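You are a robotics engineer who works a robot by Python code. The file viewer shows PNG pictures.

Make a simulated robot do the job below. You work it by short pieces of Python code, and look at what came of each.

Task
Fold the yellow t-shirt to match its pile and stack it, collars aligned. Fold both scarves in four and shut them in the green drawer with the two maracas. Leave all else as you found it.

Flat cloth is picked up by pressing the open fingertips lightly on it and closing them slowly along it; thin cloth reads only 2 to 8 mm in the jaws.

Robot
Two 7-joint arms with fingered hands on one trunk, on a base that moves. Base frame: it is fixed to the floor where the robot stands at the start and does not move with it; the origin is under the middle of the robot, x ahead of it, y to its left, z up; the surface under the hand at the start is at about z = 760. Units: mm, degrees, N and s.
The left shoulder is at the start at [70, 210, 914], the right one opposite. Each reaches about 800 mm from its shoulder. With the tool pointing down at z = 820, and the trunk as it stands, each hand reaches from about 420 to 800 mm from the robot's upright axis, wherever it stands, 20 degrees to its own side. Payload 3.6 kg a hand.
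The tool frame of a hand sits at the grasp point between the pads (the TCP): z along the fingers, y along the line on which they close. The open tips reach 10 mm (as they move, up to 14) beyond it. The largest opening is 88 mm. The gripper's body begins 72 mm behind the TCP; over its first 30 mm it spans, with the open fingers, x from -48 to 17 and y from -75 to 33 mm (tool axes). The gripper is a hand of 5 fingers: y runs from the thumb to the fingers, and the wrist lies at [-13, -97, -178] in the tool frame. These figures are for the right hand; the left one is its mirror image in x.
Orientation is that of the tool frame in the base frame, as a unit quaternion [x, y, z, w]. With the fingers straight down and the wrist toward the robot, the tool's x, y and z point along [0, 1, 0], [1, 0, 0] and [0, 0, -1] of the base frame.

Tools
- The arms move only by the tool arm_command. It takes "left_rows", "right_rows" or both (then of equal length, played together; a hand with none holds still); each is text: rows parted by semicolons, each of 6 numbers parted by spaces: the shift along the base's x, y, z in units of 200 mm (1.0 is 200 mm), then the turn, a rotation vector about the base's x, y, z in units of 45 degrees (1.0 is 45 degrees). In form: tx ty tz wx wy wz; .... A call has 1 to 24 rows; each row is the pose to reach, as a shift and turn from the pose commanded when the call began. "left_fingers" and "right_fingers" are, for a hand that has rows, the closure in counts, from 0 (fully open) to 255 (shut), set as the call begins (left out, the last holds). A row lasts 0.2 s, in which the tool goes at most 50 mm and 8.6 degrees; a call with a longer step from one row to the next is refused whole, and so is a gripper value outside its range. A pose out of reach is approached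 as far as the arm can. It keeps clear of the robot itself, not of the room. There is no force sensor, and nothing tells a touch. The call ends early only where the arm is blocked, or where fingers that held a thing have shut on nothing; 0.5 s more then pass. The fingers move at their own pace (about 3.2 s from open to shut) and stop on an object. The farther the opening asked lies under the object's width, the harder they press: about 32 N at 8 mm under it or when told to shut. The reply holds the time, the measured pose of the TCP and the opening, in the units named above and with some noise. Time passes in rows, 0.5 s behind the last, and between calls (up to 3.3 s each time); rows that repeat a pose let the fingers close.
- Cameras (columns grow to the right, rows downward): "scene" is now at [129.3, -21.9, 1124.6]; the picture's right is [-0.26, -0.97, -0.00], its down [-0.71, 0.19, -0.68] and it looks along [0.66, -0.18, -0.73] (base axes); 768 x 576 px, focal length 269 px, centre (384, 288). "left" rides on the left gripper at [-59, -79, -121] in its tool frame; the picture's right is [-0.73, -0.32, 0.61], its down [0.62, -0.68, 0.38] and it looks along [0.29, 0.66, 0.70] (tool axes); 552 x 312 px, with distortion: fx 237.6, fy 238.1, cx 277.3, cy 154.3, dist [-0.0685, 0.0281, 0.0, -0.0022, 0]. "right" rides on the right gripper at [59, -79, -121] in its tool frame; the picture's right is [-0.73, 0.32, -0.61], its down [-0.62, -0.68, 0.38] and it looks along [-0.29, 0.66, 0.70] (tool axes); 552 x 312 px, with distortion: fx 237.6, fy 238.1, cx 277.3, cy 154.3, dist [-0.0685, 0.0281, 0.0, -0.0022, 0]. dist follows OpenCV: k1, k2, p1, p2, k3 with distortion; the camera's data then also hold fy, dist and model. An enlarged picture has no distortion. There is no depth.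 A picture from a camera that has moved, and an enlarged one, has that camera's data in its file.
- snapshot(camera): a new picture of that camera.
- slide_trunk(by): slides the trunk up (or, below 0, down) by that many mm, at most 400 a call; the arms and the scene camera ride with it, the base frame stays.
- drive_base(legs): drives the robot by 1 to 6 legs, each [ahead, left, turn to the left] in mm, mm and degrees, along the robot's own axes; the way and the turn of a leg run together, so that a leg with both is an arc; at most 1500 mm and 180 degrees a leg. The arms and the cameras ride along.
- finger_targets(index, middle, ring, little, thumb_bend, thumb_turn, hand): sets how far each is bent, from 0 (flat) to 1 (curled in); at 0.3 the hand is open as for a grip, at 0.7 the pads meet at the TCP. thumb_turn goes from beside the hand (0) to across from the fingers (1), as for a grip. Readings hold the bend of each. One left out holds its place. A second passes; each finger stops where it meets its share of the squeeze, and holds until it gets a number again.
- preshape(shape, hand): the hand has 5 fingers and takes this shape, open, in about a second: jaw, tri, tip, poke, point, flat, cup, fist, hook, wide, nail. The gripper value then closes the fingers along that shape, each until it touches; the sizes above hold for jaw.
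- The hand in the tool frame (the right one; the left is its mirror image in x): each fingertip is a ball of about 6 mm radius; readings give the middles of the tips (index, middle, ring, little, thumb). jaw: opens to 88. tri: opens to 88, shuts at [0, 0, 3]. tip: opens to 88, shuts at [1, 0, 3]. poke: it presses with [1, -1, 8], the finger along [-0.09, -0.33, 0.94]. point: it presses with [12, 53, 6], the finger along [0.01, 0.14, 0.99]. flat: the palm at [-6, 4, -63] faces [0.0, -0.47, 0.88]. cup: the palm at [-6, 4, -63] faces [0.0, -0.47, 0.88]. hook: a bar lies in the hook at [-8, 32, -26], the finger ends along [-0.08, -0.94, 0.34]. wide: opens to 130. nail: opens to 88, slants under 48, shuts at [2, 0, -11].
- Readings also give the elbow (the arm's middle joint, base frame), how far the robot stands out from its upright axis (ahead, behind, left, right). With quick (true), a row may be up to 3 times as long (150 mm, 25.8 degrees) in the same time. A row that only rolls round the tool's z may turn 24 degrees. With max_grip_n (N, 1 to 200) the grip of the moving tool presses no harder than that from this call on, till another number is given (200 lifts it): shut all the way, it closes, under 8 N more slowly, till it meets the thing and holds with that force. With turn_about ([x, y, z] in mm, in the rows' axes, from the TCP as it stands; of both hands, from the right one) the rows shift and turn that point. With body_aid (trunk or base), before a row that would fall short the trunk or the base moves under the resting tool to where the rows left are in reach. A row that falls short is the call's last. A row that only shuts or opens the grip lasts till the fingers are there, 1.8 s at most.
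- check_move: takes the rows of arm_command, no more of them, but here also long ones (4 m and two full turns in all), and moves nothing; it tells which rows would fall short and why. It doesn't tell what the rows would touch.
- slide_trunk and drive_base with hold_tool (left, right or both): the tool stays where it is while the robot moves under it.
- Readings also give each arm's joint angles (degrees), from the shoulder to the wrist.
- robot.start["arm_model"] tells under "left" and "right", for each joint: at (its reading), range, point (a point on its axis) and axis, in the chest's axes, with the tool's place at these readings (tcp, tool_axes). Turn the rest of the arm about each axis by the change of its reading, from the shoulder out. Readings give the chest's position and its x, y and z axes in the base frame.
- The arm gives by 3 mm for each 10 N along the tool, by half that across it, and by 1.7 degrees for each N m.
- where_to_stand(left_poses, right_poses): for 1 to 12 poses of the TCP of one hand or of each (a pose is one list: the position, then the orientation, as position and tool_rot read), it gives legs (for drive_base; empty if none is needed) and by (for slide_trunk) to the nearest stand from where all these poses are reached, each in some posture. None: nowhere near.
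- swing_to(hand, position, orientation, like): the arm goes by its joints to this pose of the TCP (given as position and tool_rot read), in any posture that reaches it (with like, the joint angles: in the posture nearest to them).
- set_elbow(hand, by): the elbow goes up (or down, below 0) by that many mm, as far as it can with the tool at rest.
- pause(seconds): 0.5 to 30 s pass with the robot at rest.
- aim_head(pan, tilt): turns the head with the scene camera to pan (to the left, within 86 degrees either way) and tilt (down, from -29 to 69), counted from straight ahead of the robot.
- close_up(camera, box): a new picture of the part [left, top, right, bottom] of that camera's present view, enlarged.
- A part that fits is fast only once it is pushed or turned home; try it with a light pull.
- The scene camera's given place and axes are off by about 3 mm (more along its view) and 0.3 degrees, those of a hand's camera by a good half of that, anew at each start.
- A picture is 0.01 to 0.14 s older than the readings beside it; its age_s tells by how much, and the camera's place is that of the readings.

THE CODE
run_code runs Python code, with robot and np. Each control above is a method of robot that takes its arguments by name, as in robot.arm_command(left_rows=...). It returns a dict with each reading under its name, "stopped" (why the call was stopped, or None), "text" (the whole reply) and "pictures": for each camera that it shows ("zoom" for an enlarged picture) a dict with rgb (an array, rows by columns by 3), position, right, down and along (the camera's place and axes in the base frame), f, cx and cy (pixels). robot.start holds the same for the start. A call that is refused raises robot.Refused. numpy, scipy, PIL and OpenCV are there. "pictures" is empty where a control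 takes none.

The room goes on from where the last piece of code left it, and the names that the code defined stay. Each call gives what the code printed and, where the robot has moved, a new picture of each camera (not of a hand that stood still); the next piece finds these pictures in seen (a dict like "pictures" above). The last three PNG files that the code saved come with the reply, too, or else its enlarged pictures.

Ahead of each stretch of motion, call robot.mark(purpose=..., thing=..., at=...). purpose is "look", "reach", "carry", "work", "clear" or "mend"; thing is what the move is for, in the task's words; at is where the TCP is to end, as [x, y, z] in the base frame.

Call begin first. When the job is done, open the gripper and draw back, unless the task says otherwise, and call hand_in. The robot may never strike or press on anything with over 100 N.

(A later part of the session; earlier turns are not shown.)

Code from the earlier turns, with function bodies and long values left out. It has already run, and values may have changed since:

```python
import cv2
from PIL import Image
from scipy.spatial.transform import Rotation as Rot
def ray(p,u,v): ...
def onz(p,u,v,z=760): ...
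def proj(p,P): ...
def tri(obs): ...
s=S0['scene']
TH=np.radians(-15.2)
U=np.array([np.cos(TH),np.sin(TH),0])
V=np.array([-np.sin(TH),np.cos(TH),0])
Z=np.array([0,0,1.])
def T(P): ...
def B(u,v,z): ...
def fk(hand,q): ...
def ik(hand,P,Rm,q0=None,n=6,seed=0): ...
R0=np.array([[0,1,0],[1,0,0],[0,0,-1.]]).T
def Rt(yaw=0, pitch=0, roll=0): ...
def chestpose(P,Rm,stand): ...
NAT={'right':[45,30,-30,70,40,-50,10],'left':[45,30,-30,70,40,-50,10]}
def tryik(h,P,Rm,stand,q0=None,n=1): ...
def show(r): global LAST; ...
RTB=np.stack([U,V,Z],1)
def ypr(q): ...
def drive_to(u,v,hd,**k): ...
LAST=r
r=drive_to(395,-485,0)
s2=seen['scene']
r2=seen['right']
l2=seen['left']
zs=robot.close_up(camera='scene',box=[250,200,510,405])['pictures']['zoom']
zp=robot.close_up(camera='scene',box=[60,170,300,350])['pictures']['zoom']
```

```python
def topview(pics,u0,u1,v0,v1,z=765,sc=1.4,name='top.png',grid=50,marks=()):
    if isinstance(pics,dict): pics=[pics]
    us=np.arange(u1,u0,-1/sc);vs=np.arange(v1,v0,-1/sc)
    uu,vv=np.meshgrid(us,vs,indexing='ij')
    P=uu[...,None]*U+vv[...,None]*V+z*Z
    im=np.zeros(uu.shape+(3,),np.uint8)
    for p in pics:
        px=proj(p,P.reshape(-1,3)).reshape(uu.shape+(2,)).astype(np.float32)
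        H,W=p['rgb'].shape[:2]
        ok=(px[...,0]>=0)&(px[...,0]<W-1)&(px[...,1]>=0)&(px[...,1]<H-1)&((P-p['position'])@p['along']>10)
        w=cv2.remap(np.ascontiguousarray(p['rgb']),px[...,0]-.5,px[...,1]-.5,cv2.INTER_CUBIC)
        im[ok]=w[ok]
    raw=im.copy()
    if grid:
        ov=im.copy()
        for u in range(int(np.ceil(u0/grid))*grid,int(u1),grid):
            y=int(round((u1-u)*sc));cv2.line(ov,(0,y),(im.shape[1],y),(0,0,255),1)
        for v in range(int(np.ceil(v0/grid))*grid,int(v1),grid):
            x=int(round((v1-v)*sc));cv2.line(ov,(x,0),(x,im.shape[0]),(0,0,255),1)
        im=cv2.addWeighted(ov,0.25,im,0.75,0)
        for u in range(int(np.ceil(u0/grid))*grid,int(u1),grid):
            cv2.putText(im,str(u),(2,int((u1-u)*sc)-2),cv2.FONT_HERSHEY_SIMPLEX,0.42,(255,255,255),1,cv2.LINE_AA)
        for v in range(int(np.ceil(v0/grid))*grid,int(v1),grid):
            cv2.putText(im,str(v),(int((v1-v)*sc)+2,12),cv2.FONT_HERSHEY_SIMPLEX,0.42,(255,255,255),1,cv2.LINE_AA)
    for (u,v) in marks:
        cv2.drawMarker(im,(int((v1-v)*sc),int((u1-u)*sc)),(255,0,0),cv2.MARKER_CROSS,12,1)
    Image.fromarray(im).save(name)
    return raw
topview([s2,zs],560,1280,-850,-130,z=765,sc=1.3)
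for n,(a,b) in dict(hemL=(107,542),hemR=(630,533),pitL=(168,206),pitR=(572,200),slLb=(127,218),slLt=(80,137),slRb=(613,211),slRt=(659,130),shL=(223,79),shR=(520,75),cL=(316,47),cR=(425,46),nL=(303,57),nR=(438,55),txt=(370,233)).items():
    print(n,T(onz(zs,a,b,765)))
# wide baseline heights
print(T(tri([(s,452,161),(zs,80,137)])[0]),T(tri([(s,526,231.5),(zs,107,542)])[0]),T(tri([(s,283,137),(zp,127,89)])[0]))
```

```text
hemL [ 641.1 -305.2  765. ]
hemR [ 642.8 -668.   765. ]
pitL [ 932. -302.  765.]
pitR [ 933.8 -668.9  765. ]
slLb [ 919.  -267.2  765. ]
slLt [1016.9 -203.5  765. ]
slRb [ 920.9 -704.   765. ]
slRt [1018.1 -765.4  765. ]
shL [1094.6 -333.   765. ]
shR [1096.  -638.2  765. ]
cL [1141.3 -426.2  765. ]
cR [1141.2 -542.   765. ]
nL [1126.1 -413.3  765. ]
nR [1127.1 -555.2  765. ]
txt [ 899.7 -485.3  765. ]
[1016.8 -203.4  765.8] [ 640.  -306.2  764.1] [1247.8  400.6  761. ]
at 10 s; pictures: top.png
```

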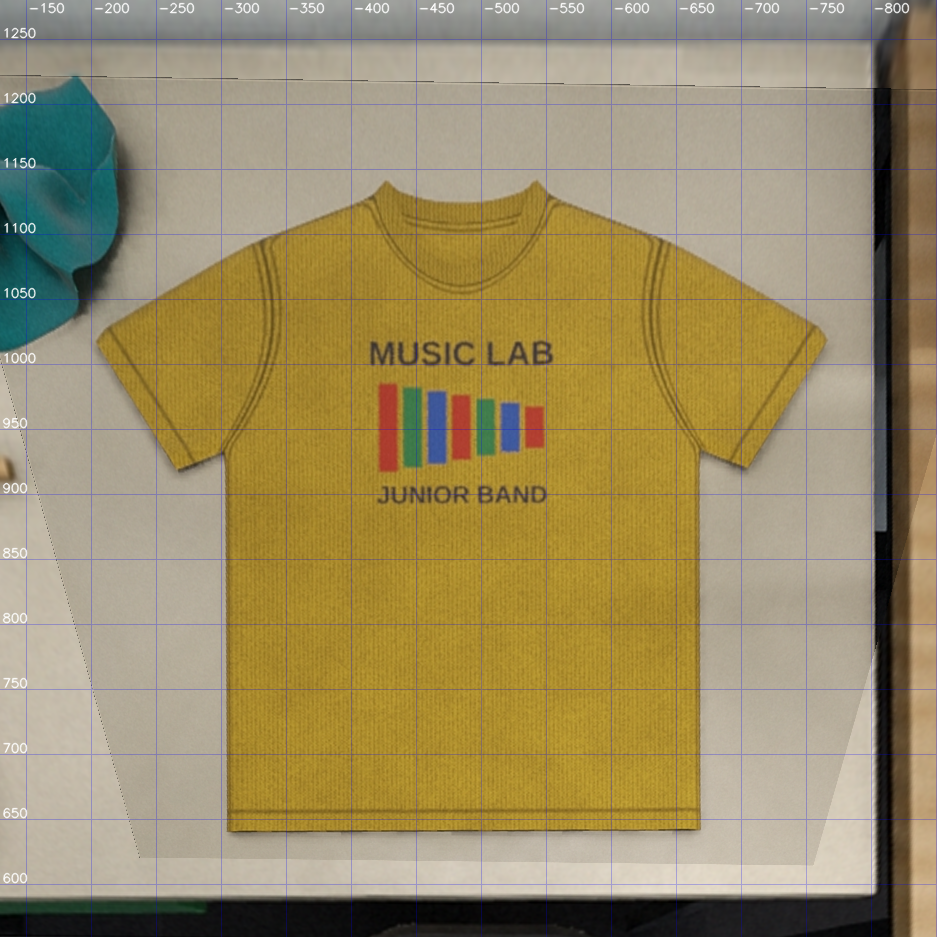

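```python
def stand_now():
    x,y,h=LAST['robot x, y, heading'];p=T(LAST['chest position'])
    return (p[0],p[1],h-np.degrees(TH),p[2])
st=stand_now();print(st)
def totable(p,st):
    return Rot.from_euler('z',st[2],degrees=True).apply(p)+np.array([st[0],st[1],st[3]])
print('shelf',[T(onz(s2,u,v,1075)) for u,v in ((531,75),(585,150),(600,140))])
for h,P in (('right',[960,-645,900]),('left',[960,-326,900])):
    e,q,m,el=tryik(h,P,Rt(15,10),st);print(h,e,q,m,el)
    q0=np.array(LAST[h+'_joint angles'])
    for a in np.linspace(0,1,6):
        p,R,pts=fk(h,q0+(q-q0)*a);print('   ',totable(p,st),totable(pts[5],st),totable(pts[3],st))
print('grasp')
for h,P in (('right',[1078,-640,770]),('left',[1078,-331,770])):
    print(h,*tryik(h,P,Rt(15),st))
print('top0')
for h,P in (('right',[950,-650,1230]),('left',[950,-340,1230])):
    print(h,*tryik(h,P,Rt(15,55),st))
for stn,v,z,pit in (((390,-330,-45,1114),-750,1220,55),((390,-330,-45,1114),-530,1000,45),((350,-60,-45,1114),-530,1000,45),((350,-60,-45,1114),-330,775,30),((380,-200,-45,1114),-750,1220,55),((380,-200,-45,1114),-330,775,30)):
    print(stn,v,z)
    for h,u in (('right',700),('left',1005)):
        for yaw in (-55,-30):
            print('  ',h,yaw,*[np.round(a,0) for a in tryik(h,[u,v,z],Rt(yaw,pit),stn)])
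```

```text
(np.float64(394.8412539103862), np.float64(-503.1798924941993), np.float64(-0.7000000000000011), np.float64(1113.9))
shelf [array([1250.9, -844.5, 1075. ]), array([ 940.2, -833.6, 1075. ]), array([ 970.3, -871.7, 1075. ])]
right 0.05776249423105323 [ 58.7  45.6 -61.4 111.3  39.3 -67.5  45.8] 13.544295192019149 [ 274.5 -410.6 -107.8]
    [ 876.5 -794.2 1005.6] [ 779.2 -805.3 1183.2] [  561.5 -1000.   1164. ]
    [ 870.1 -628.6 1049.5] [ 798.8 -777.9 1166.8] [ 595.  -987.6 1153.8]
    [ 905.7 -568.6 1145.9] [ 815.1 -750.2 1145.2] [ 625.6 -972.7 1131. ]
    [ 987.3 -605.7 1157.8] [ 827.5 -724.6 1119.6] [ 649.5 -955.8 1097. ]
    [1025.9 -649.9 1043.8] [ 836.1 -703.9 1090.6] [ 663.2 -937.2 1054.3]
    [ 960. -645.  900.] [ 841.2 -689.8 1058.2] [ 664.3 -917.1 1006.1]
left 0.007404425248300846 [ 105.7   42.5 -120.1  113.4   42.9  -70.1  102. ] 10.923675196725 [306.  400.   52.2]
    [ 893.5 -431.8 1336. ] [ 795.9 -418.  1513.4] [ 574.4 -263.3 1400.7]
    [ 945.9 -381.3 1234. ] [ 859.8 -399.8 1416.8] [ 626.2 -230.1 1369.3]
    [ 976.3 -343.5 1134.4] [ 892.3 -384.4 1314.6] [ 667.4 -197.4 1326.2]
    [ 987.8 -321.6 1042.3] [ 895.7 -370.9 1216.2] [ 695.4 -165.7 1275.1]
    [ 982.  -316.4  962.3] [ 874.5 -358.5 1129.2] [ 708.2 -135.4 1220.1]
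    [ 960. -326.  900.] [ 834.7 -346.5 1058.3] [ 705.7 -106.9 1166.1]
grasp
right 0.015514965002881655 [ 63.9  21.8 -71.6  56.5  52.3 -48.2  22.3] 32.77018972532921 [ 337.2 -297.7 -120.3]
left 0.03133748688548887 [ 62.2  23.5 -70.   61.3  32.7 -62.9  59.3] 18.144107903008774 [ 331.5  308.6 -126.8]
top0
right 0.04068888345778493 [ 79.   51.5 -47.7 124.8  30.2 -63.   55.6] 18.031013415779334 [ 275.9 -435.8  -19.1]
left 1.7409816657966983 [ 52.1 -23.   -4.2 124.5 -36.  -81.   -8.2] 1.4210854715202004e-14 [ 308.4   89.4 -149.4]
(390, -330, -45, 1114) -750 1220
   right -55 0.0 [ 159.   17. -131.  127.   46.  -79.  126.] 2.0 [ 195. -279.  272.]
   right -30 0.0 [100.  49. -72. 132.  25. -73.  76.] 8.0 [ 287. -421.   48.]
   left -55 0.0 [ 77.  27. -44.  83.  20. -48.  38.] 33.0 [348. 333. -40.]
   left -30 0.0 [ 69.   2. -24.  80. -23. -66.  34.] 15.0 [365. 211. -82.]
(390, -330, -45, 1114) -530 1000
   right -55 38.0 [ 156.  -23. -114.  130.   76.  -81.  158.] 0.0 [189. -65. 244.]
   right -30 0.0 [ -9. -16. -61. 141. -51. -67.  12.] 3.0 [  39. -102. -287.]
   left -55 0.0 [ 21.  66. -20. 120.  19. -34.  51.] 24.0 [ 141.  487. -116.]
   left -30 0.0 [ 22.  40. -16. 126.  -7. -69.  47.] 12.0 [ 185.  401. -212.]
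(350, -60, -45, 1114) -530 1000
   right -55 0.0 [ 23.  -6. -25. 119. -37. -69.  25.] 12.0 [ 211. -164. -268.]
   right -30 0.0 [ 37.  31. -38. 123.   2. -59.  44.] 21.0 [ 249. -354. -203.]
   left -55 0.0 [ 64.  20. -48.  62.  12. -29.  40.] 43.0 [ 343.  294. -111.]
   left -30 0.0 [ 63.   7. -43.  57. -24. -52.  62.] 29.0 [ 352.  227. -119.]
(350, -60, -45, 1114) -330 775
   right -55 0.0 [ -5. -12. -47. 103. -66. -66.  56.] 11.0 [  61. -125. -296.]
   right -30 0.0 [  1.   5. -49. 114. -36. -55.  41.] 26.0 [  91. -216. -307.]
   left -55 0.0 [ 28.  40. -35.  82.  23. -23.  27.] 58.0 [ 206.  395. -205.]
   left -30 0.0 [ 26.  29. -31.  86. -15. -48.  59.] 33.0 [ 211.  346. -237.]
(380, -200, -45, 1114) -750 1220
   right -55 0.0 [ 55.  -6.  -9. 114. -21. -79.   7.] 2.0 [ 334. -171. -151.]
   right -30 0.0 [ 71.  45. -40. 113.  29. -56.  43.] 25.0 [ 292. -414.  -53.]
   left -55 0.0 [ 97.   3. -69.  31.  26. -23.  46.] 26.0 [372. 202.  50.]
   left -30 10.0 [101. -13. -73.  11.  -0. -39.  73.] 9.0 [353. 113.  64.]
(380, -200, -45, 1114) -330 775
   right -55 0.0 [-22. -20. -60.  98. -89. -69.  67.] 3.0 [ -25.  -83. -265.]
   right -30 0.0 [-16.  -4. -62. 113. -62. -57.  48.] 19.0 [   0. -163. -296.]
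   left -55 0.0 [  2.  63. -25. 103.   6. -15.  56.] 41.0 [  99.  479. -149.]
   left -30 0.0 [ -0.  48. -19. 110. -13. -47.  67.] 34.0 [  95.  432. -213.]
at 10 s; pictures: none, as the robot has not moved
```

```python
from scipy.interpolate import PchipInterpolator, CubicSpline
from scipy.spatial.transform import RotationSpline, Slerp
CMD={}
def sync(*hs):
    for h in hs or ('left','right'):
        CMD[h]=(T(LAST[h+'_position']),RTB.T@Rot.from_quat(LAST[h+'_tool_rot']).as_matrix())
def swing(h,P,Rm,like=None):
    k={} if like is None else dict(like=[float(a) for a in like])
    r=robot.swing_to(hand=h,position=[float(a) for a in B(*P)],orientation=[float(a) for a in Rot.from_matrix(RTB@Rm).as_quat()],**k)
    show(r);CMD[h]=(np.array(P,float),Rm);return r
def plan(W,step=40,rstep=7.5,n=None,ease=True,linear=False):
    # W: {hand:[(P,R),...]} equal numbers of waypoints; returns {hand:[(P,R)] per row}
    hs=list(W);K=len(W[hs[0]])
    full={h:[CMD[h]]+[(np.array(p,float),r) for p,r in W[h]] for h in hs}
    for h in hs:
        for i in range(1,K+1):
            if full[h][i][1] is None: full[h][i]=(full[h][i][0],full[h][i-1][1])
    seg=np.array([max(max(np.linalg.norm(full[h][i+1][0]-full[h][i][0])/step,np.degrees(Rot.from_matrix(full[h][i+1][1]@full[h][i][1].T).magnitude())/rstep) for h in hs) for i in range(K)])
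    seg=np.maximum(seg,0.05);tt=np.r_[0,np.cumsum(seg)]
    N=n or max(1,int(np.ceil(tt[-1]+(1 if ease else 0))))
    while True:
        w=np.ones(N)
        if ease and N>=4: w[0]=w[-1]=0.5
        ts=np.minimum(np.cumsum(w)/w.sum()*tt[-1],tt[-1]);out={};ok=True
        for h in hs:
            Ps=np.array([a[0] for a in full[h]]);Rs=Rot.from_matrix([a[1] for a in full[h]])
            pp=np.stack([np.interp(ts,tt,Ps[:,i]) for i in range(3)],1) if linear else PchipInterpolator(tt,Ps)(ts)
            rr=Slerp(tt,Rs)(ts)
            out[h]=list(zip(pp,rr.as_matrix()))
            prev=CMD[h]
            for p,r in out[h]:
                if np.linalg.norm(p-prev[0])>48.5 or np.degrees(Rot.from_matrix(r@prev[1].T).magnitude())>8.4: ok=False
                prev=(p,r)
        if ok: return out
        N+=1
def rowtext(h,rows):
    P0,Rc=CMD[h];o=[]
    for p,r in rows:
        d=RTB@(p-P0)/200;w=RTB@Rot.from_matrix(r@Rc.T).as_rotvec()/np.radians(45)
        o.append(' '.join('%.4f'%a for a in (*d,*w)))
    return '; '.join(o)
def play(rows,lf=None,rf=None,quiet=False,**kw):
    N=len(next(iter(rows.values())));nch=int(np.ceil(N/24));sz=int(np.ceil(N/nch))
    for i in range(0,N,sz):
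        a={h+'_rows':rowtext(h,rows[h][i:i+sz]) for h in rows}
        if lf is not None and 'left' in rows: a['left_fingers']=int(lf)
        if rf is not None and 'right' in rows: a['right_fingers']=int(rf)
        r=robot.arm_command(**a,**kw)
        global LAST;LAST=r
        for h in rows: CMD[h]=rows[h][i:i+sz][-1]
        err=max(np.linalg.norm(T(r[h+'_position'])-CMD[h][0]) for h in rows)
        if r['stopped'] or err>15:
            show(r);print('!! stopped/short, err',err);sync(*rows);raise RuntimeError('stopped')
    if not quiet: show(r)
    return r
def check(rows):
    N=len(next(iter(rows.values())));idx=sorted(set(np.round(np.linspace(0,N-1,min(N,24))).astype(int)))
    r=robot.check_move(**{h+'_rows':rowtext(h,[rows[h][i] for i in idx]) for h in rows})
    t=[l for l in r['text'].split('\n') if 'fingertips' not in l];print('check',N,t);return 'every row is in reach' in r['text']
def move(L=None,R=None,lf=None,rf=None,hold=0,quiet=False,step=40,rstep=7.5,n=None,linear=False,chk=True,**kw):
    W={}
    if L: W['left']=L
    if R: W['right']=R
    rows=plan(W,step,rstep,n,linear=linear)
    if chk:
        N=len(next(iter(rows.values())));idx=sorted(set(np.round(np.linspace(0,N-1,min(N,24))).astype(int)))
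        c=robot.check_move(**{h+'_rows':rowtext(h,[rows[h][i] for i in idx]) for h in rows})
        if 'every row is in reach' not in c['text']:
            print(c['text']);raise RuntimeError('unreachable')
    for h in rows: rows[h]+= [rows[h][-1]]*hold
    return play(rows,lf,rf,quiet,**kw)
def mark(p,thing,P): robot.mark(purpose=p,thing=thing,at=[float(round(a)) for a in B(*P)])
sync()
mark('reach','yellow t-shirt',[1075,-640,770])
swing('right',[1050,-645,860],Rt(15,0),like=[65,30,-70,75,48,-58,30])
mark('reach','yellow t-shirt',[1075,-331,770])
swing('left',[1050,-335,860],Rt(15,0),like=[70,28,-75,78,35,-68,65])
```

```text
t 13.5 stopped None base [ 388.9 -500.8] -0.7 zc 1114.4
  left [ 895.5 -430.4 1333.4] ypr [-0.6 -0.   0.2] gap 87.7 q [ 162.9    9.3 -135.3   66.   139.   -76.7   35.7] el [ 572.5 -261.  1401. ]
  right [1050.1 -644.9  860.3] ypr [15.1 -0.1  0.1] gap 87.7 q [ 66.8  30.8 -65.3  76.7  51.6 -63.3  27.6] el [ 716.1 -846.9 1017. ]
t 16.9 stopped None base [ 388.9 -500.8] -0.7 zc 1114.8
  left [1050.  -335.2  860.4] ypr [15.2 -0.1  0.1] gap 87.7 q [ 80.5  32.4 -88.7  79.8  47.7 -70.1  71.2] el [ 734.7 -152.7 1070. ]
  right [1050.2 -644.6  860.3] ypr [15.1 -0.2  0.1] gap 87.7 q [ 66.8  30.9 -65.3  76.9  51.5 -63.3  27.7] el [ 716.4 -847.8 1017. ]
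at 17 s; pictures: scene, right, left
```

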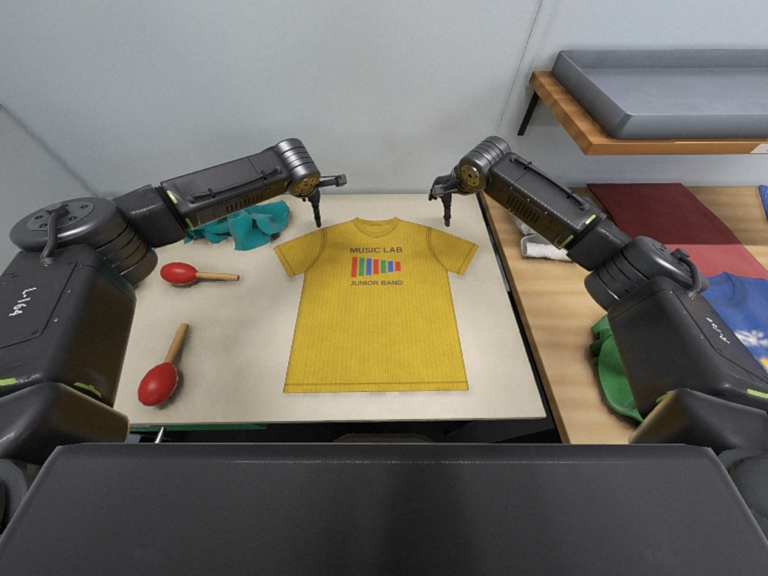

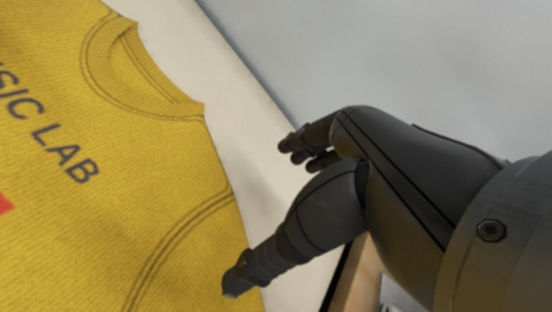

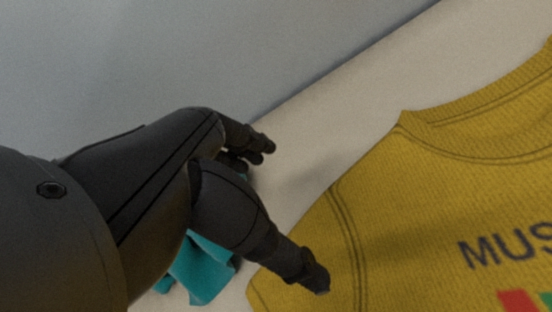

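```python
s3,r3,l3=seen['scene'],seen['right'],seen['left']
for n,o in dict(cL=[(r3,138,23),(l3,402,110)],cR=[(r3,204,104),(l3,548,33)],shR=[(r3,234,192),(s3,426.5,226.5)],shL=[(l3,331,186),(s3,324,228)]).items():
    X,e=tri(o);print(n,T(X),np.array(e))
print(T(onz(r3,234,192,765)),T(onz(l3,331,186,765)),T(onz(r3,204,104,765)),T(onz(l3,402,110,765)))
GL=np.array([1068,-331,0.]);GR=np.array([1066,-645,0.])
r=move(L=[(GL+[0,0,790],Rt(15))],R=[(GR+[0,0,790],Rt(15))],lf=110,rf=110,step=14,hold=0)
print(r['left_fingertips'],r['right_fingertips'],r['left_bend'])
```

```text
cL [1138.7 -424.   760.3] [0.3 0.3]
cR [1141.7 -540.1  759.3] [0.5 0.5]
shR [1091.3 -633.3  770.1] [4.8 4.8]
shL [1086.7 -335.6  772.8] [0.2 0.2]
[1093.4 -638.8  765. ] [1090.4 -332.4  765. ] [1136.4 -541.9  765. ] [1135.1 -423.7  765. ]
t 18.8 stopped None base [ 388.9 -500.8] -0.7 zc 1114.8
  left [1067.9 -331.3  790.6] ypr [15.2 -0.1  0.1] gap 49.6 q [ 73.7  27.6 -89.3  68.   43.7 -61.3  69.9] el [ 737.9 -175.7 1035. ]
  right [1065.9 -644.7  790. ] ypr [15.1 -0.2  0.1] gap 50.3 q [ 62.   25.9 -66.3  65.3  49.2 -53.9  23.4] el [ 716.8 -822.8  990. ]
  >> ["left joints allow a turn about the tool's z of: [80.0, -60.0]", "right joints allow a turn about the tool's z of: [80.0, -50.0]"]
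[[-5.1, 30.8, 3.8], [8.8, 31.5, 3.2], [22.5, 31.6, 0.1], [36.2, 33.6, -10.1], [0.3, -32.4, 1.8]] [[4.8, 30.5, 4.3], [-8.6, 30.3, 2.7], [-22.7, 32.4, 0.8], [-35.5, 32.6, -10.9], [-0.3, -31.7, 1.9]] [0.47, 0.47, 0.47, 0.47, 0.48, 1.0]
at 19 s; pictures: scene, right, left
```

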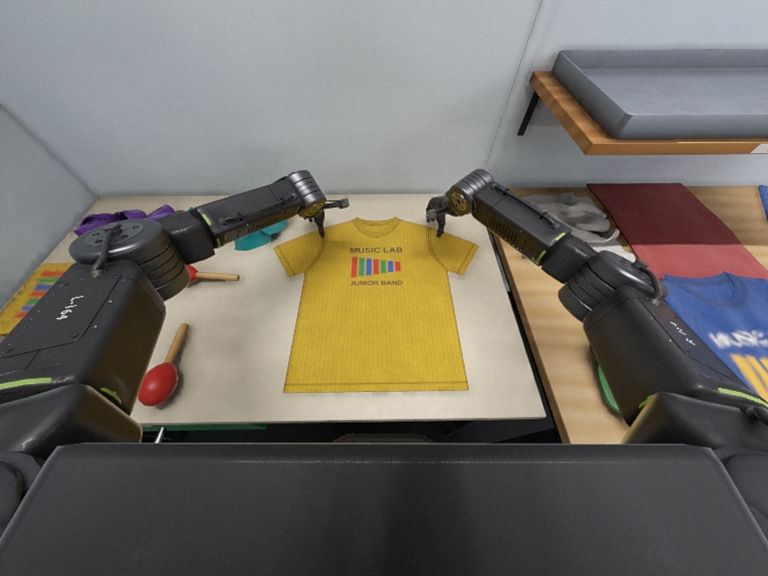

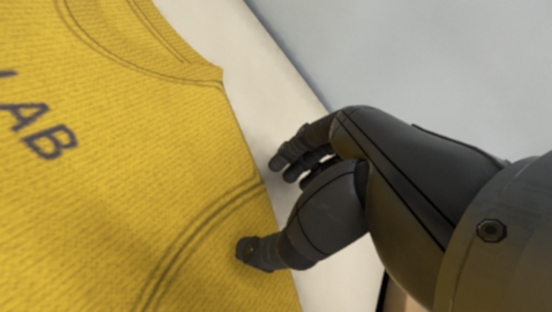

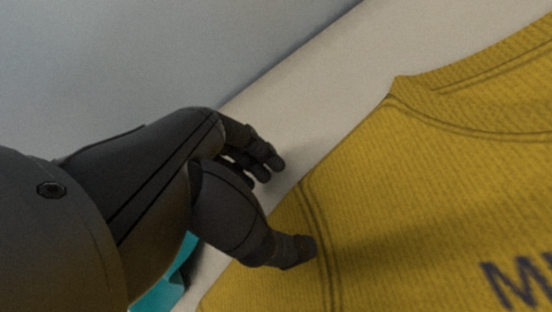

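```python
GL=np.array([1058,-333,0.]);GR=np.array([1060,-642,0.])
mark('reach','yellow t-shirt',GL+[0,0,767])
r=move(L=[(GL+[0,0,778],Rt(15,1.5)),(GL+[0,0,767],None)],R=[(GR+[0,0,778],Rt(15,1.5)),(GR+[0,0,767],None)],lf=135,rf=135,step=7)
print(r['left_fingertips'],r['right_fingertips'],r['left_bend'])
```

```text
t 20.4 stopped None base [ 388.9 -500.8] -0.7 zc 1114.0
  left [1057.7 -333.7  771.7] ypr [15.2  1.5  0.1] gap 40.6 q [ 72.5  28.2 -91.9  70.2  40.1 -59.7  74.9] el [ 734.2 -173.6 1028. ]
  right [1059.8 -641.3  771.2] ypr [15.2  1.2  0.2] gap 40.6 q [ 59.6  26.1 -66.5  66.   46.6 -50.9  25.1] el [ 710.8 -823.5  979. ]
  >> ["left joints allow a turn about the tool's z of: [40.0, -60.0]", "right joints allow a turn about the tool's z of: [80.0, -50.0]"]
[[-5.2, 26.2, 4.1], [8.4, 26.4, 2.8], [22.6, 27.8, -0.2], [35.8, 28.1, -10.3], [0.6, -27.5, 1.8]] [[4.5, 25.9, 3.2], [-9.1, 26.8, 3.0], [-23.4, 28.0, 0.4], [-36.3, 29.2, -9.1], [0.0, -25.8, 2.0]] [0.51, 0.51, 0.51, 0.51, 0.51, 1.0]
at 20 s; pictures: scene, right, left
```

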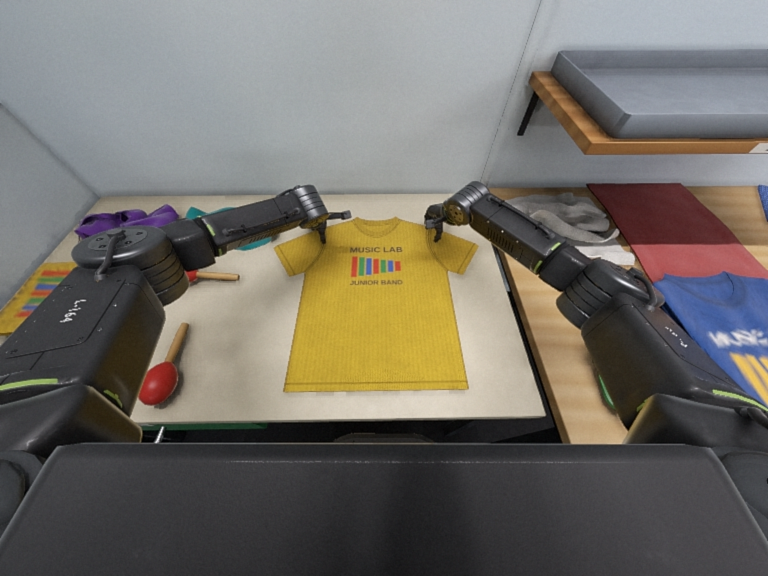

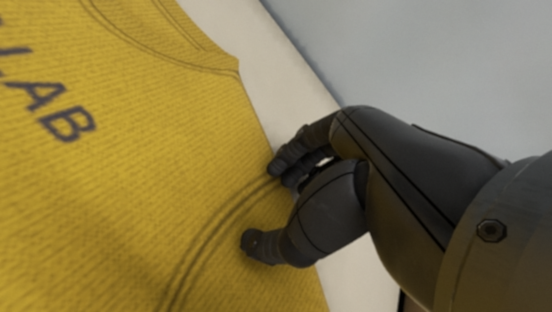

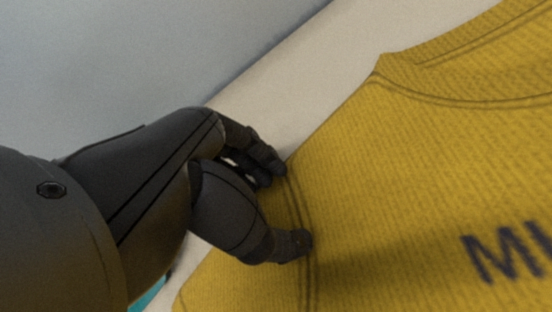

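```python
r=move(L=[(GL+[0,0,768],None)],R=[(GR+[0,0,768],None)],lf=255,rf=255,n=1,hold=7,chk=False)
print(r['left_fingertips'],r['right_fingertips'],r['left_bend'])
mark('work','yellow t-shirt',[950,-340,1220])
r=move(L=[(GL+[-12,0,840],Rt(15,12))],R=[(GR+[-12,0,840],Rt(15,12))],step=20)
```

```text
t 22.7 stopped None base [ 389.  -500.7] -0.7 zc 1113.8
  left [1057.5 -333.9  772. ] ypr [15.2  1.5  0. ] gap 0.0 q [ 72.5  28.2 -91.9  70.2  40.2 -59.7  74.8] el [ 733.9 -172.6 1027. ]
  right [1059.9 -641.1  771.9] ypr [15.2  1.4  0.2] gap 0.0 q [ 59.6  26.1 -66.5  66.1  46.5 -50.9  25.2] el [ 710.8 -823.5  978. ]
  >> ["left joints allow a turn about the tool's z of: [40.0, -60.0]", "right joints allow a turn about the tool's z of: [80.0, -50.0]"]
[[-4.9, 0.8, 3.0], [8.0, 2.2, 2.8], [22.7, -1.2, 0.2], [35.4, 0.1, -10.2], [-0.7, -11.0, 3.0]] [[4.5, 2.4, 3.5], [-7.5, 3.6, 3.7], [-23.1, -1.1, 0.0], [-35.8, 0.1, -9.5], [-0.3, -9.0, 3.5]] [0.71, 0.71, 0.72, 0.72, 0.67, 1.0]
t 24.5 stopped None base [ 388.9 -500.8] -0.7 zc 1114.2
  left [1045.7 -333.1  840.4] ypr [15.1 12.   0.2] gap 0.0 q [ 75.7  35.3 -90.6  88.5  28.8 -68.9  83.6] el [ 722.6 -138.4 1048. ]
  right [1048.3 -641.1  840.2] ypr [15.1 11.9  0.1] gap 0.0 q [ 58.8  35.3 -64.1  85.8  37.5 -51.8  36.7] el [ 690.8 -868.3  988. ]
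  >> ["left joints allow a turn about the tool's z of: [50.0, -80.0]", "right joints allow a turn about the tool's z of: [110.0, -90.0]"]
at 25 s; pictures: scene, right, left
```

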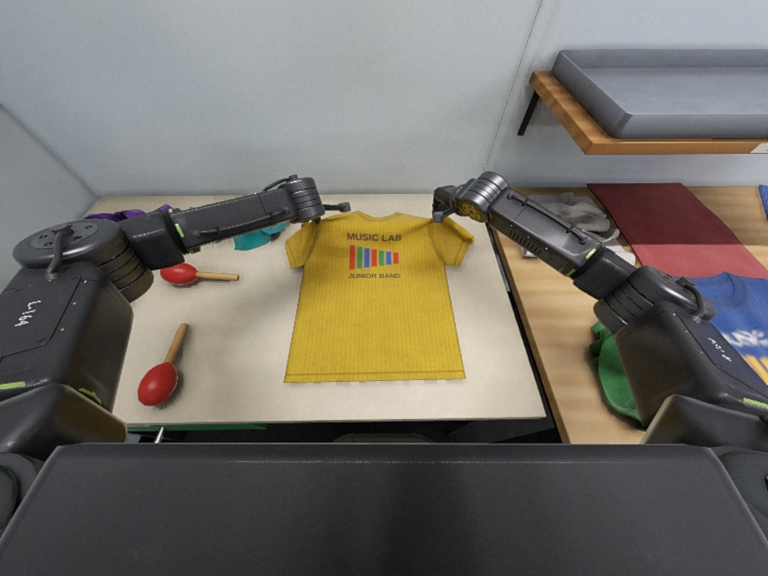

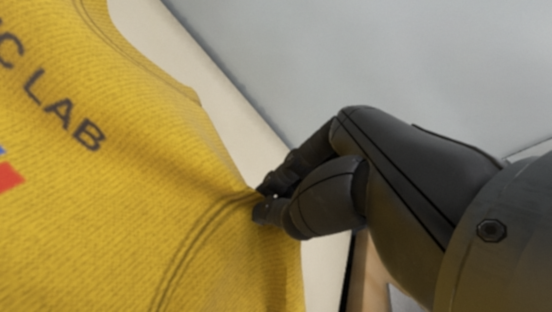

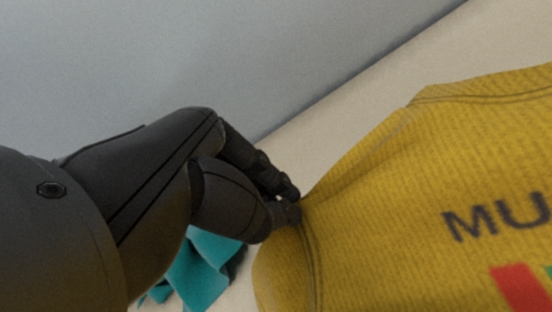

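```python
robot.close_up(camera='right',box=[190,140,350,250]);robot.close_up(camera='left',box=[210,140,370,250]);robot.close_up(camera='scene',box=[270,170,490,335])
```

```text
at 27 s; pictures: 035_zoom.png, 036_zoom.png, 037_zoom.png
```

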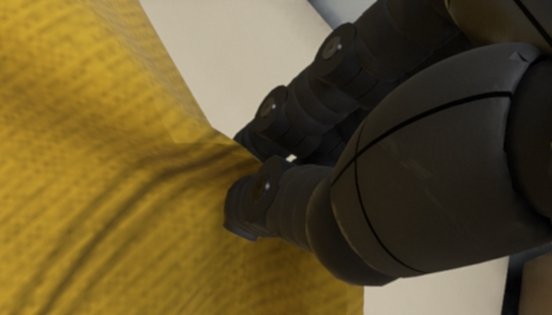

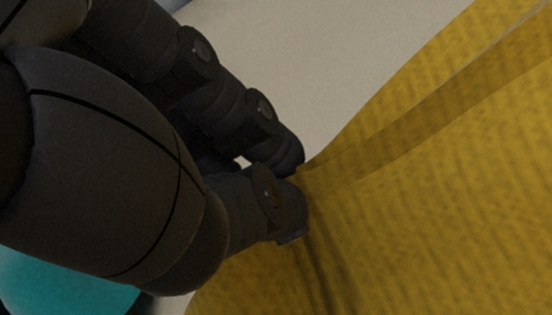

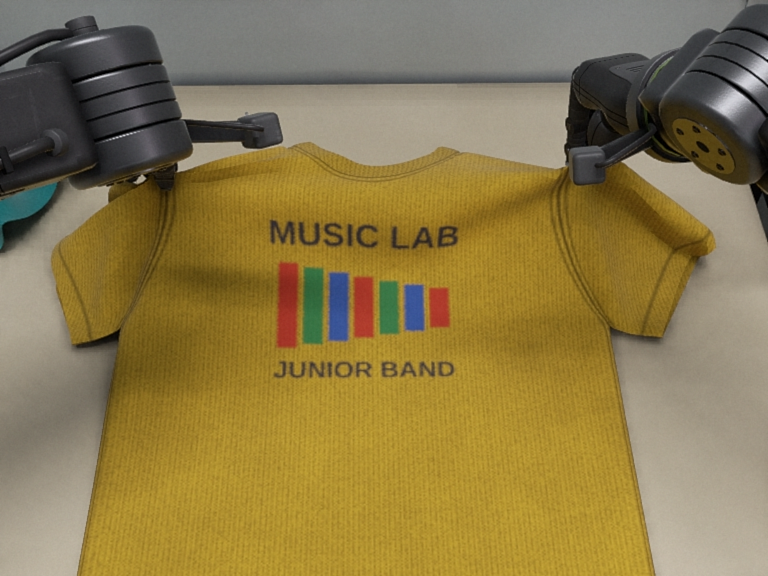

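```python
def pathik(h,poses,stn,q0=None):
    q=q0 if q0 is not None else NAT[h];res=[]
    for P,Rm in poses:
        e,q,m,el=tryik(h,P,Rm,stn,q0=q);res.append((e,m,q,el))
    return res
for hd in (-35,-45,-55):
  for vb in (-260,-210,-160):
    stn=(360,vb,hd,1114);o=[]
    for h,u,y0,y1 in (('left',1000,-50,-55),('right',692,-40,-30)):
        ps=[([u,-740+410*t,1210-435*t],Rt(y0+(y1-y0)*t,55-35*t)) for t in (0,.33,.66,1)]
        rr=pathik(h,ps,stn)
        o.append((h,[int(a[0]) for a in rr],[int(a[1]) for a in rr],rr[-1][3].round(),rr[-2][3].round()))
    print(hd,vb,o)
```

```text
-35 -260 [('left', [0, 0, 0, 0], [23, 39, 43, 47], array([ 164.,  476., -125.]), array([ 246.,  435., -115.])), ('right', [0, 3, 3, 42], [4, 0, 0, 0], array([341., -69.,  28.]), array([264., -70., 192.]))]
-35 -210 [('left', [17, 78, 122, 114], [8, 0, 0, 0], array([ 341.,  309., -105.]), array([375., 231., -19.])), ('right', [0, 0, 0, 25], [9, 0, 0, 0], array([340., -71.,  46.]), array([ 284., -101.,  192.]))]
-35 -160 [('left', [57, 46, 101, 104], [4, 0, 0, 0], array([ 352.,  277., -100.]), array([375., 195., -18.])), ('right', [0, 0, 6, 10], [17, 1, 0, 0], array([339., -73.,  57.]), array([ 315., -190.,  183.]))]
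-45 -260 [('left', [0, 0, 0, 0], [37, 34, 34, 41], array([104., 509., -70.]), array([173., 486., -90.])), ('right', [0, 0, 4, 44], [4, 0, 0, 0], array([342., -68., -10.]), array([276., -68., 179.]))]
-45 -210 [('left', [0, 0, 0, 0], [29, 36, 40, 43], array([ 131.,  495., -102.]), array([ 215.,  462., -103.])), ('right', [0, 0, 0, 26], [11, 1, 0, 0], array([342., -70.,  16.]), array([ 300., -106.,  175.]))]
-45 -160 [('left', [20, 79, 129, 124], [9, 0, 0, 0], array([ 325.,  343., -107.]), array([371., 265., -17.])), ('right', [0, 0, 0, 9], [18, 4, 0, 0], array([342., -71.,  33.]), array([ 333., -181.,  155.]))]
-55 -260 [('left', [0, 0, 0, 0], [32, 32, 28, 32], array([ 67., 519.,   2.]), array([ 99., 517., -19.])), ('right', [0, 0, 5, 44], [12, 3, 0, 0], array([333., -67., -65.]), array([293., -67., 156.]))]
-55 -210 [('left', [0, 0, 0, 0], [38, 32, 33, 38], array([ 91., 518., -22.]), array([139., 505., -62.])), ('right', [0, 0, 0, 25], [19, 4, 0, 0], array([340., -68., -29.]), array([ 322., -109.,  144.]))]
-55 -160 [('left', [0, 0, 0, 0], [35, 34, 39, 41], array([106., 509., -68.]), array([182., 484., -86.])), ('right', [0, 0, 0, 7], [25, 8, 0, 0], array([343., -70.,  -3.]), array([ 362., -196.,   92.]))]
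at 27 s; pictures: none, as the robot has not moved
```

```python
st=stand_now()
def rel(x,y,z,st=None):
    st=st or stand_now();p=totable([x,y,0],st);p[2]=z;return p
print(np.linalg.norm(CMD['left'][0]-CMD['right'][0]))
Lw=[([1000,-333,980],Rt(8,35)),([1010,-340,1130],Rt(0,50)),(rel(685,150,1228),Rt(-5,55))]
Rw=[([995,-640,980],Rt(15,35)),([945,-640,1130],Rt(12,50)),(rel(520,-108,1228),Rt(10,55))]
print(Lw[-1][0],Rw[-1][0],np.linalg.norm(Lw[-1][0]-Rw[-1][0]))
r=move(L=Lw,R=Rw,step=28,hold=2)
```

```text
309.00647242412253
[1081.3 -357.5 1228. ] [ 913.2 -613.5 1228. ] 306.24989795916684
t 31.5 stopped None base [ 388.9 -500.8] -0.7 zc 1114.1
  left [1081.6 -357.7 1228.2] ypr [-5.6 55.1  0.4] gap 0.0 q [102.4  42.4 -81.8  97.1  20.3 -53.   72.5] el [ 703.5 -106.3 1171. ]
  right [ 913.7 -613.5 1228.2] ypr [10.3 55.2 -0.3] gap 0.0 q [ 82.6  44.5 -50.1 132.6  23.5 -81.   61.1] el [ 691.2 -911.7 1103. ]
  >> ["left joints allow a turn about the tool's z of: [40.0, -130.0]", "right joints allow a turn about the tool's z of: [0.0, -230.0]"]
at 32 s; pictures: scene, right, left
```

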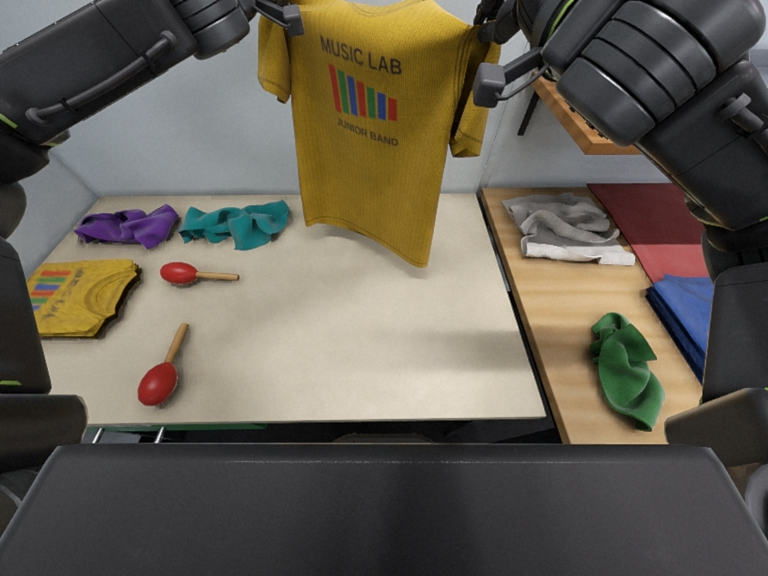

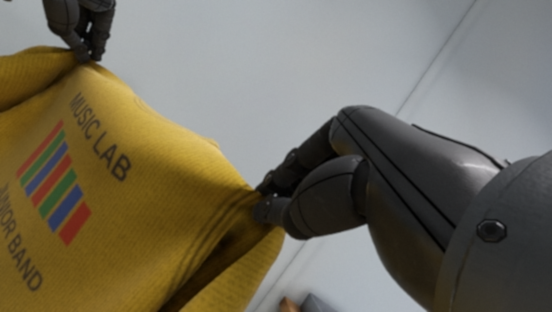

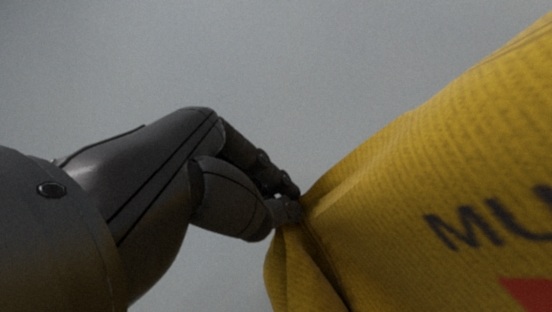

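```python
mark('work','yellow t-shirt',[915,-660,1228])
r=drive_to(360,-230,-50);sync()
```

```text
leg [-146.5  239.6] -49.300000000000004
t 35.7 stopped None base [ 359.  -231.5] -50.1 zc 1114.1
  left [ 917.4 -662.8 1228.4] ypr [-54.8  55.1   0.2] gap 0.0 q [102.4  42.3 -81.8  97.1  20.2 -53.1  72.6] el [ 863.1 -213.2 1171. ]
  right [ 613.9 -701.1 1228.3] ypr [-39.2  55.   -0.3] gap 0.0 q [ 82.6  44.5 -50.  132.6  23.6 -81.2  61.2] el [ 243.  -726.7 1103. ]
at 36 s; pictures: scene, right, left
```

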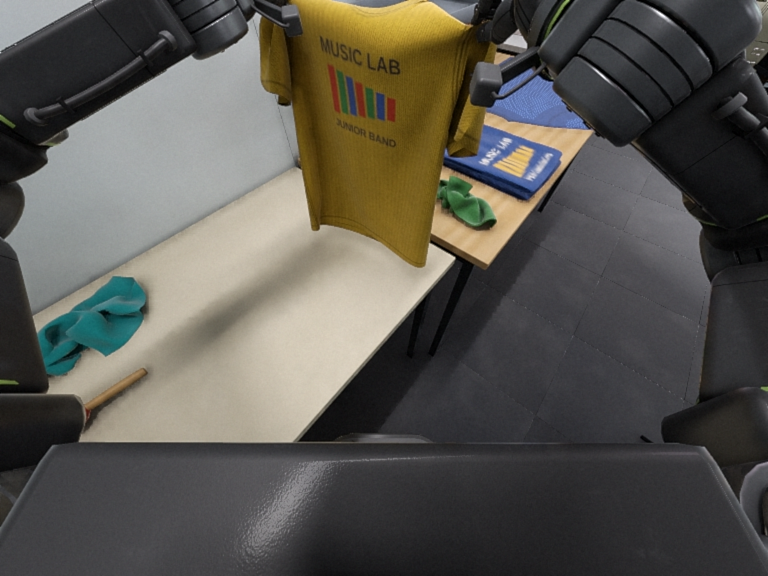

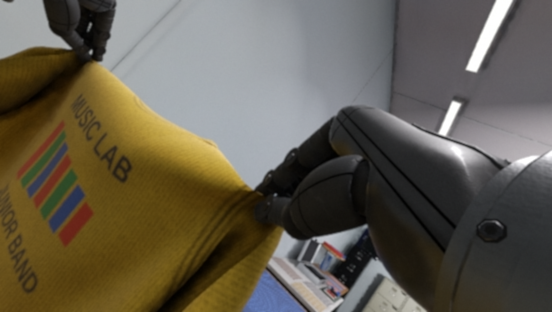

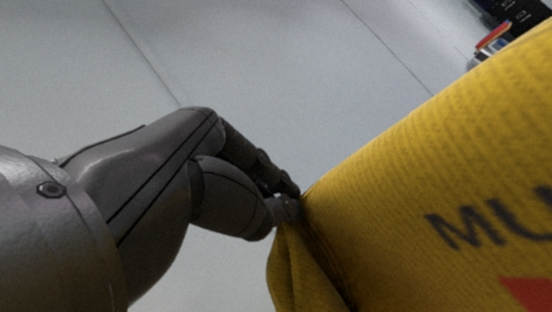

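```python
def pair(v,z,pit,yl,yr,uc=849,half=153):
    return ([uc+half,v,z],Rt(yl,pit)),([uc-half,v,z],Rt(yr,pit))
ws=[pair(-745,1226,55,-55,-40),pair(-762,1218,55,-55,-40),pair(-712,1183,53,-55,-38),pair(-565,1048,42,-55,-30)]
mark('work','yellow t-shirt',[1002,-565,1048])
r=move(L=[ws[0][0],ws[1][0]],R=[ws[0][1],ws[1][1]],step=22,hold=2)
r=move(L=[w[0] for w in ws[2:]],R=[w[1] for w in ws[2:]],step=26)
```

```text
t 40.3 stopped None base [ 359.1 -231.3] -50.1 zc 1114.8
  left [1002.6 -762.1 1217.4] ypr [-55.4  54.9   0.3] gap 0.0 q [100.9  22.5 -84.6  52.7  24.4 -28.   64.1] el [ 822.4 -311.3 1173. ]
  right [ 695.6 -762.  1217.5] ypr [-40.2  55.1   0.3] gap 0.0 q [ 83.7  36.6 -58.  112.2  16.2 -67.5  60.6] el [ 287.9 -723.9 1102. ]
  >> ["left joints allow a turn about the tool's z of: [10.0, -60.0]", "right joints allow a turn about the tool's z of: [20.0, -210.0]"]
t 44.7 stopped None base [ 359.1 -231.3] -50.1 zc 1114.5
  left [1003.  -564.2 1048.1] ypr [-54.8  42.1  -0.1] gap 0.0 q [ 87.9  63.1 -86.9 103.2  19.3 -37.1  73. ] el [ 872.8 -107.9 1110. ]
  right [ 696.1 -564.6 1047.8] ypr [-30.   42.1   0. ] gap 0.0 q [ 118.6   21.  -114.5  135.    18.4  -81.1  116.5] el [ 349.7 -677.  1246. ]
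  >> ["left joints allow a turn about the tool's z of: [30.0, -50.0]", "right joints allow a turn about the tool's z of: [0.0, -250.0]"]
at 45 s; pictures: scene, right, left
```

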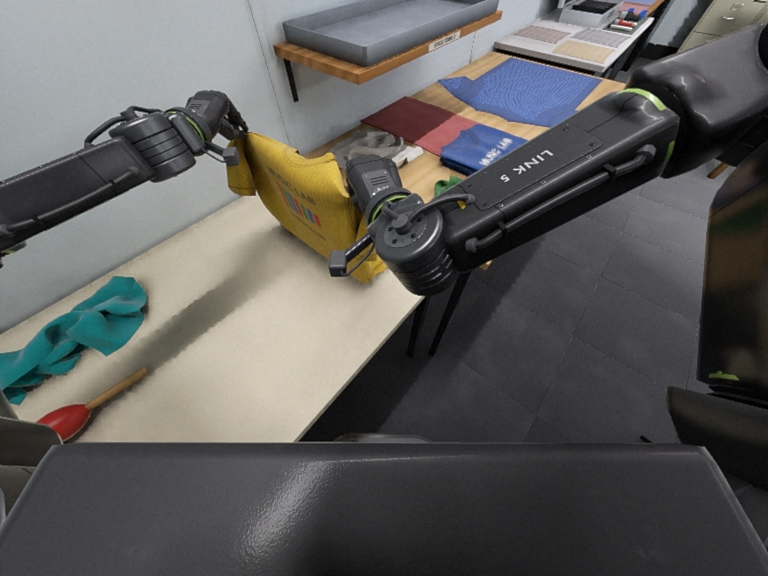

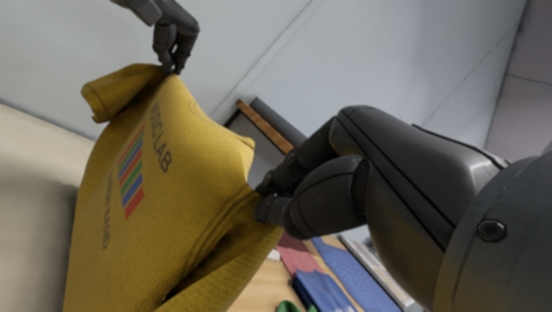

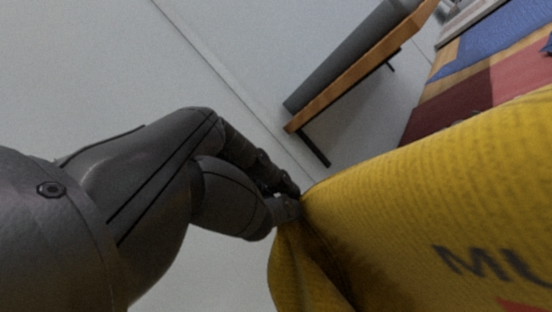

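```python
r=drive_to(350,-55,-47,hold_tool='both');sync()
ws=[pair(-430,915,36,-55,-32),pair(-300,790,28,-55,-32)]
rows=plan({'left':[w[0] for w in ws],'right':[w[1] for w in ws]},step=26)
check(rows)
```

```text
leg [-138.2  109.9] 3.0999999999999943
t 53.5 stopped None base [351.4 -54.2] -46.9 zc 1114.3
  left [1003.1 -565.6 1048.2] ypr [-55.   41.9   0.1] gap 0.0 q [ 89.7  21.8 -88.4  54.4  25.6 -27.1  65.3] el [ 819.4 -117.3 1114. ]
  right [ 696.1 -565.8 1047.8] ypr [-29.8  41.8  -0.1] gap 0.0 q [ 119.1   43.5 -124.6  118.     8.6  -47.8  108.6] el [ 253.3 -539.5 1216. ]
check 16 ['every row is in reach']
at 54 s; pictures: scene
```

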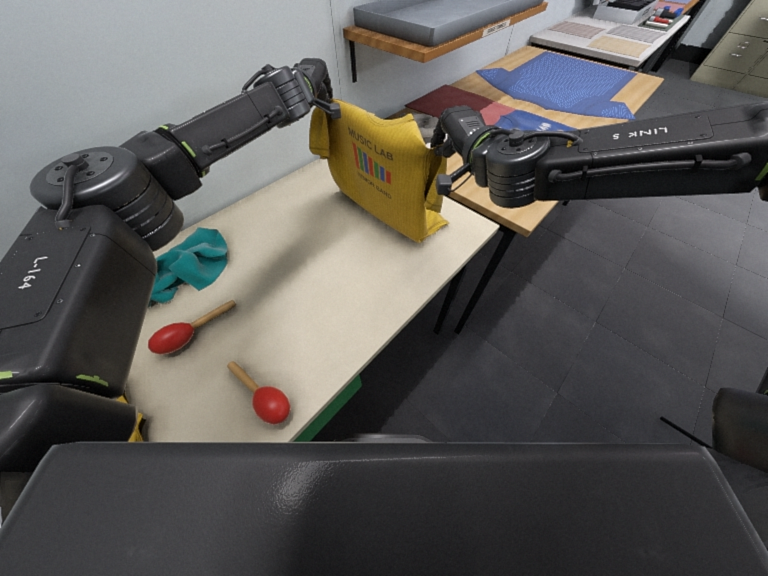

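```python
robot.close_up(camera='scene',box=[290,80,530,260])
mark('work','yellow t-shirt',[1002,-305,795])
ws=[pair(-432,917,36,-55,-32),pair(-308,797,28,-55,-32)]
r=move(L=[w[0] for w in ws],R=[w[1] for w in ws],step=26)
```

```text
t 64.6 stopped None base [351.4 -54.3] -46.9 zc 1114.3
  left [1002.3 -306.7  797.3] ypr [-55.1  28.1   0.2] gap 0.0 q [ 56.1  60.2 -81.4  91.6  -2.1 -23.8  83.9] el [ 840.   100.8 1019. ]
  right [ 696.8 -306.3  796.8] ypr [-32.2  28.1   0.4] gap 0.0 q [  8.2   6.9 -58.9 117.  -35.4 -68.3  47.3] el [ 277.6 -300.7  812. ]
  >> ["left joints allow a turn about the tool's z of: [310.0, -70.0]", "right joints allow a turn about the tool's z of: [30.0, -250.0]"]
at 65 s; pictures: scene, right, left, 051_zoom.png
```

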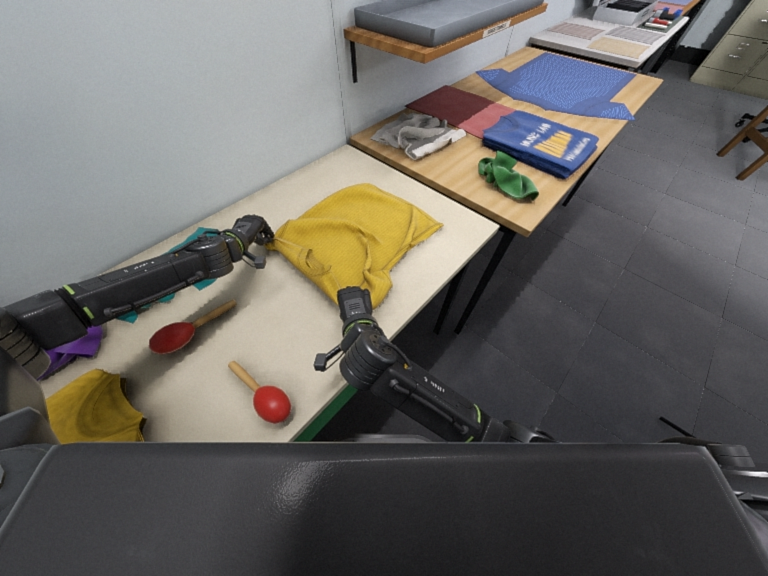

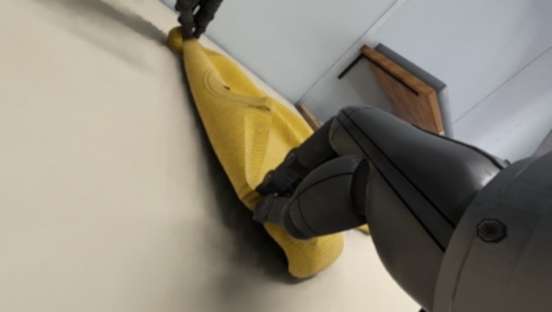

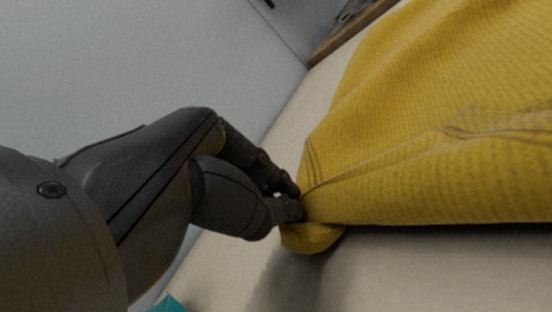

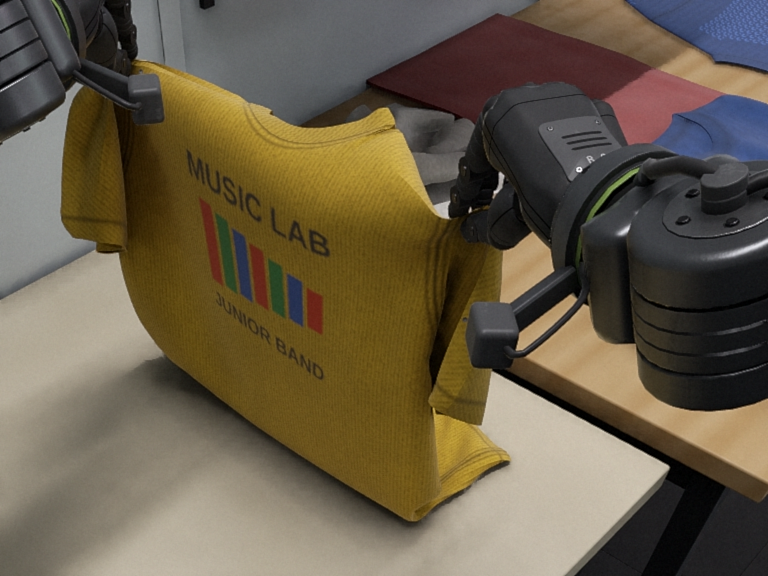

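```python
za=robot.close_up(camera='scene',box=[245,165,465,330])['pictures']['zoom']
topview([seen['scene'],za],560,1220,-820,-180,z=765,sc=1.3)
display=Image.fromarray(za['rgb']).save('z.png')
```

```text
at 69 s; pictures: top.png, z.png
```

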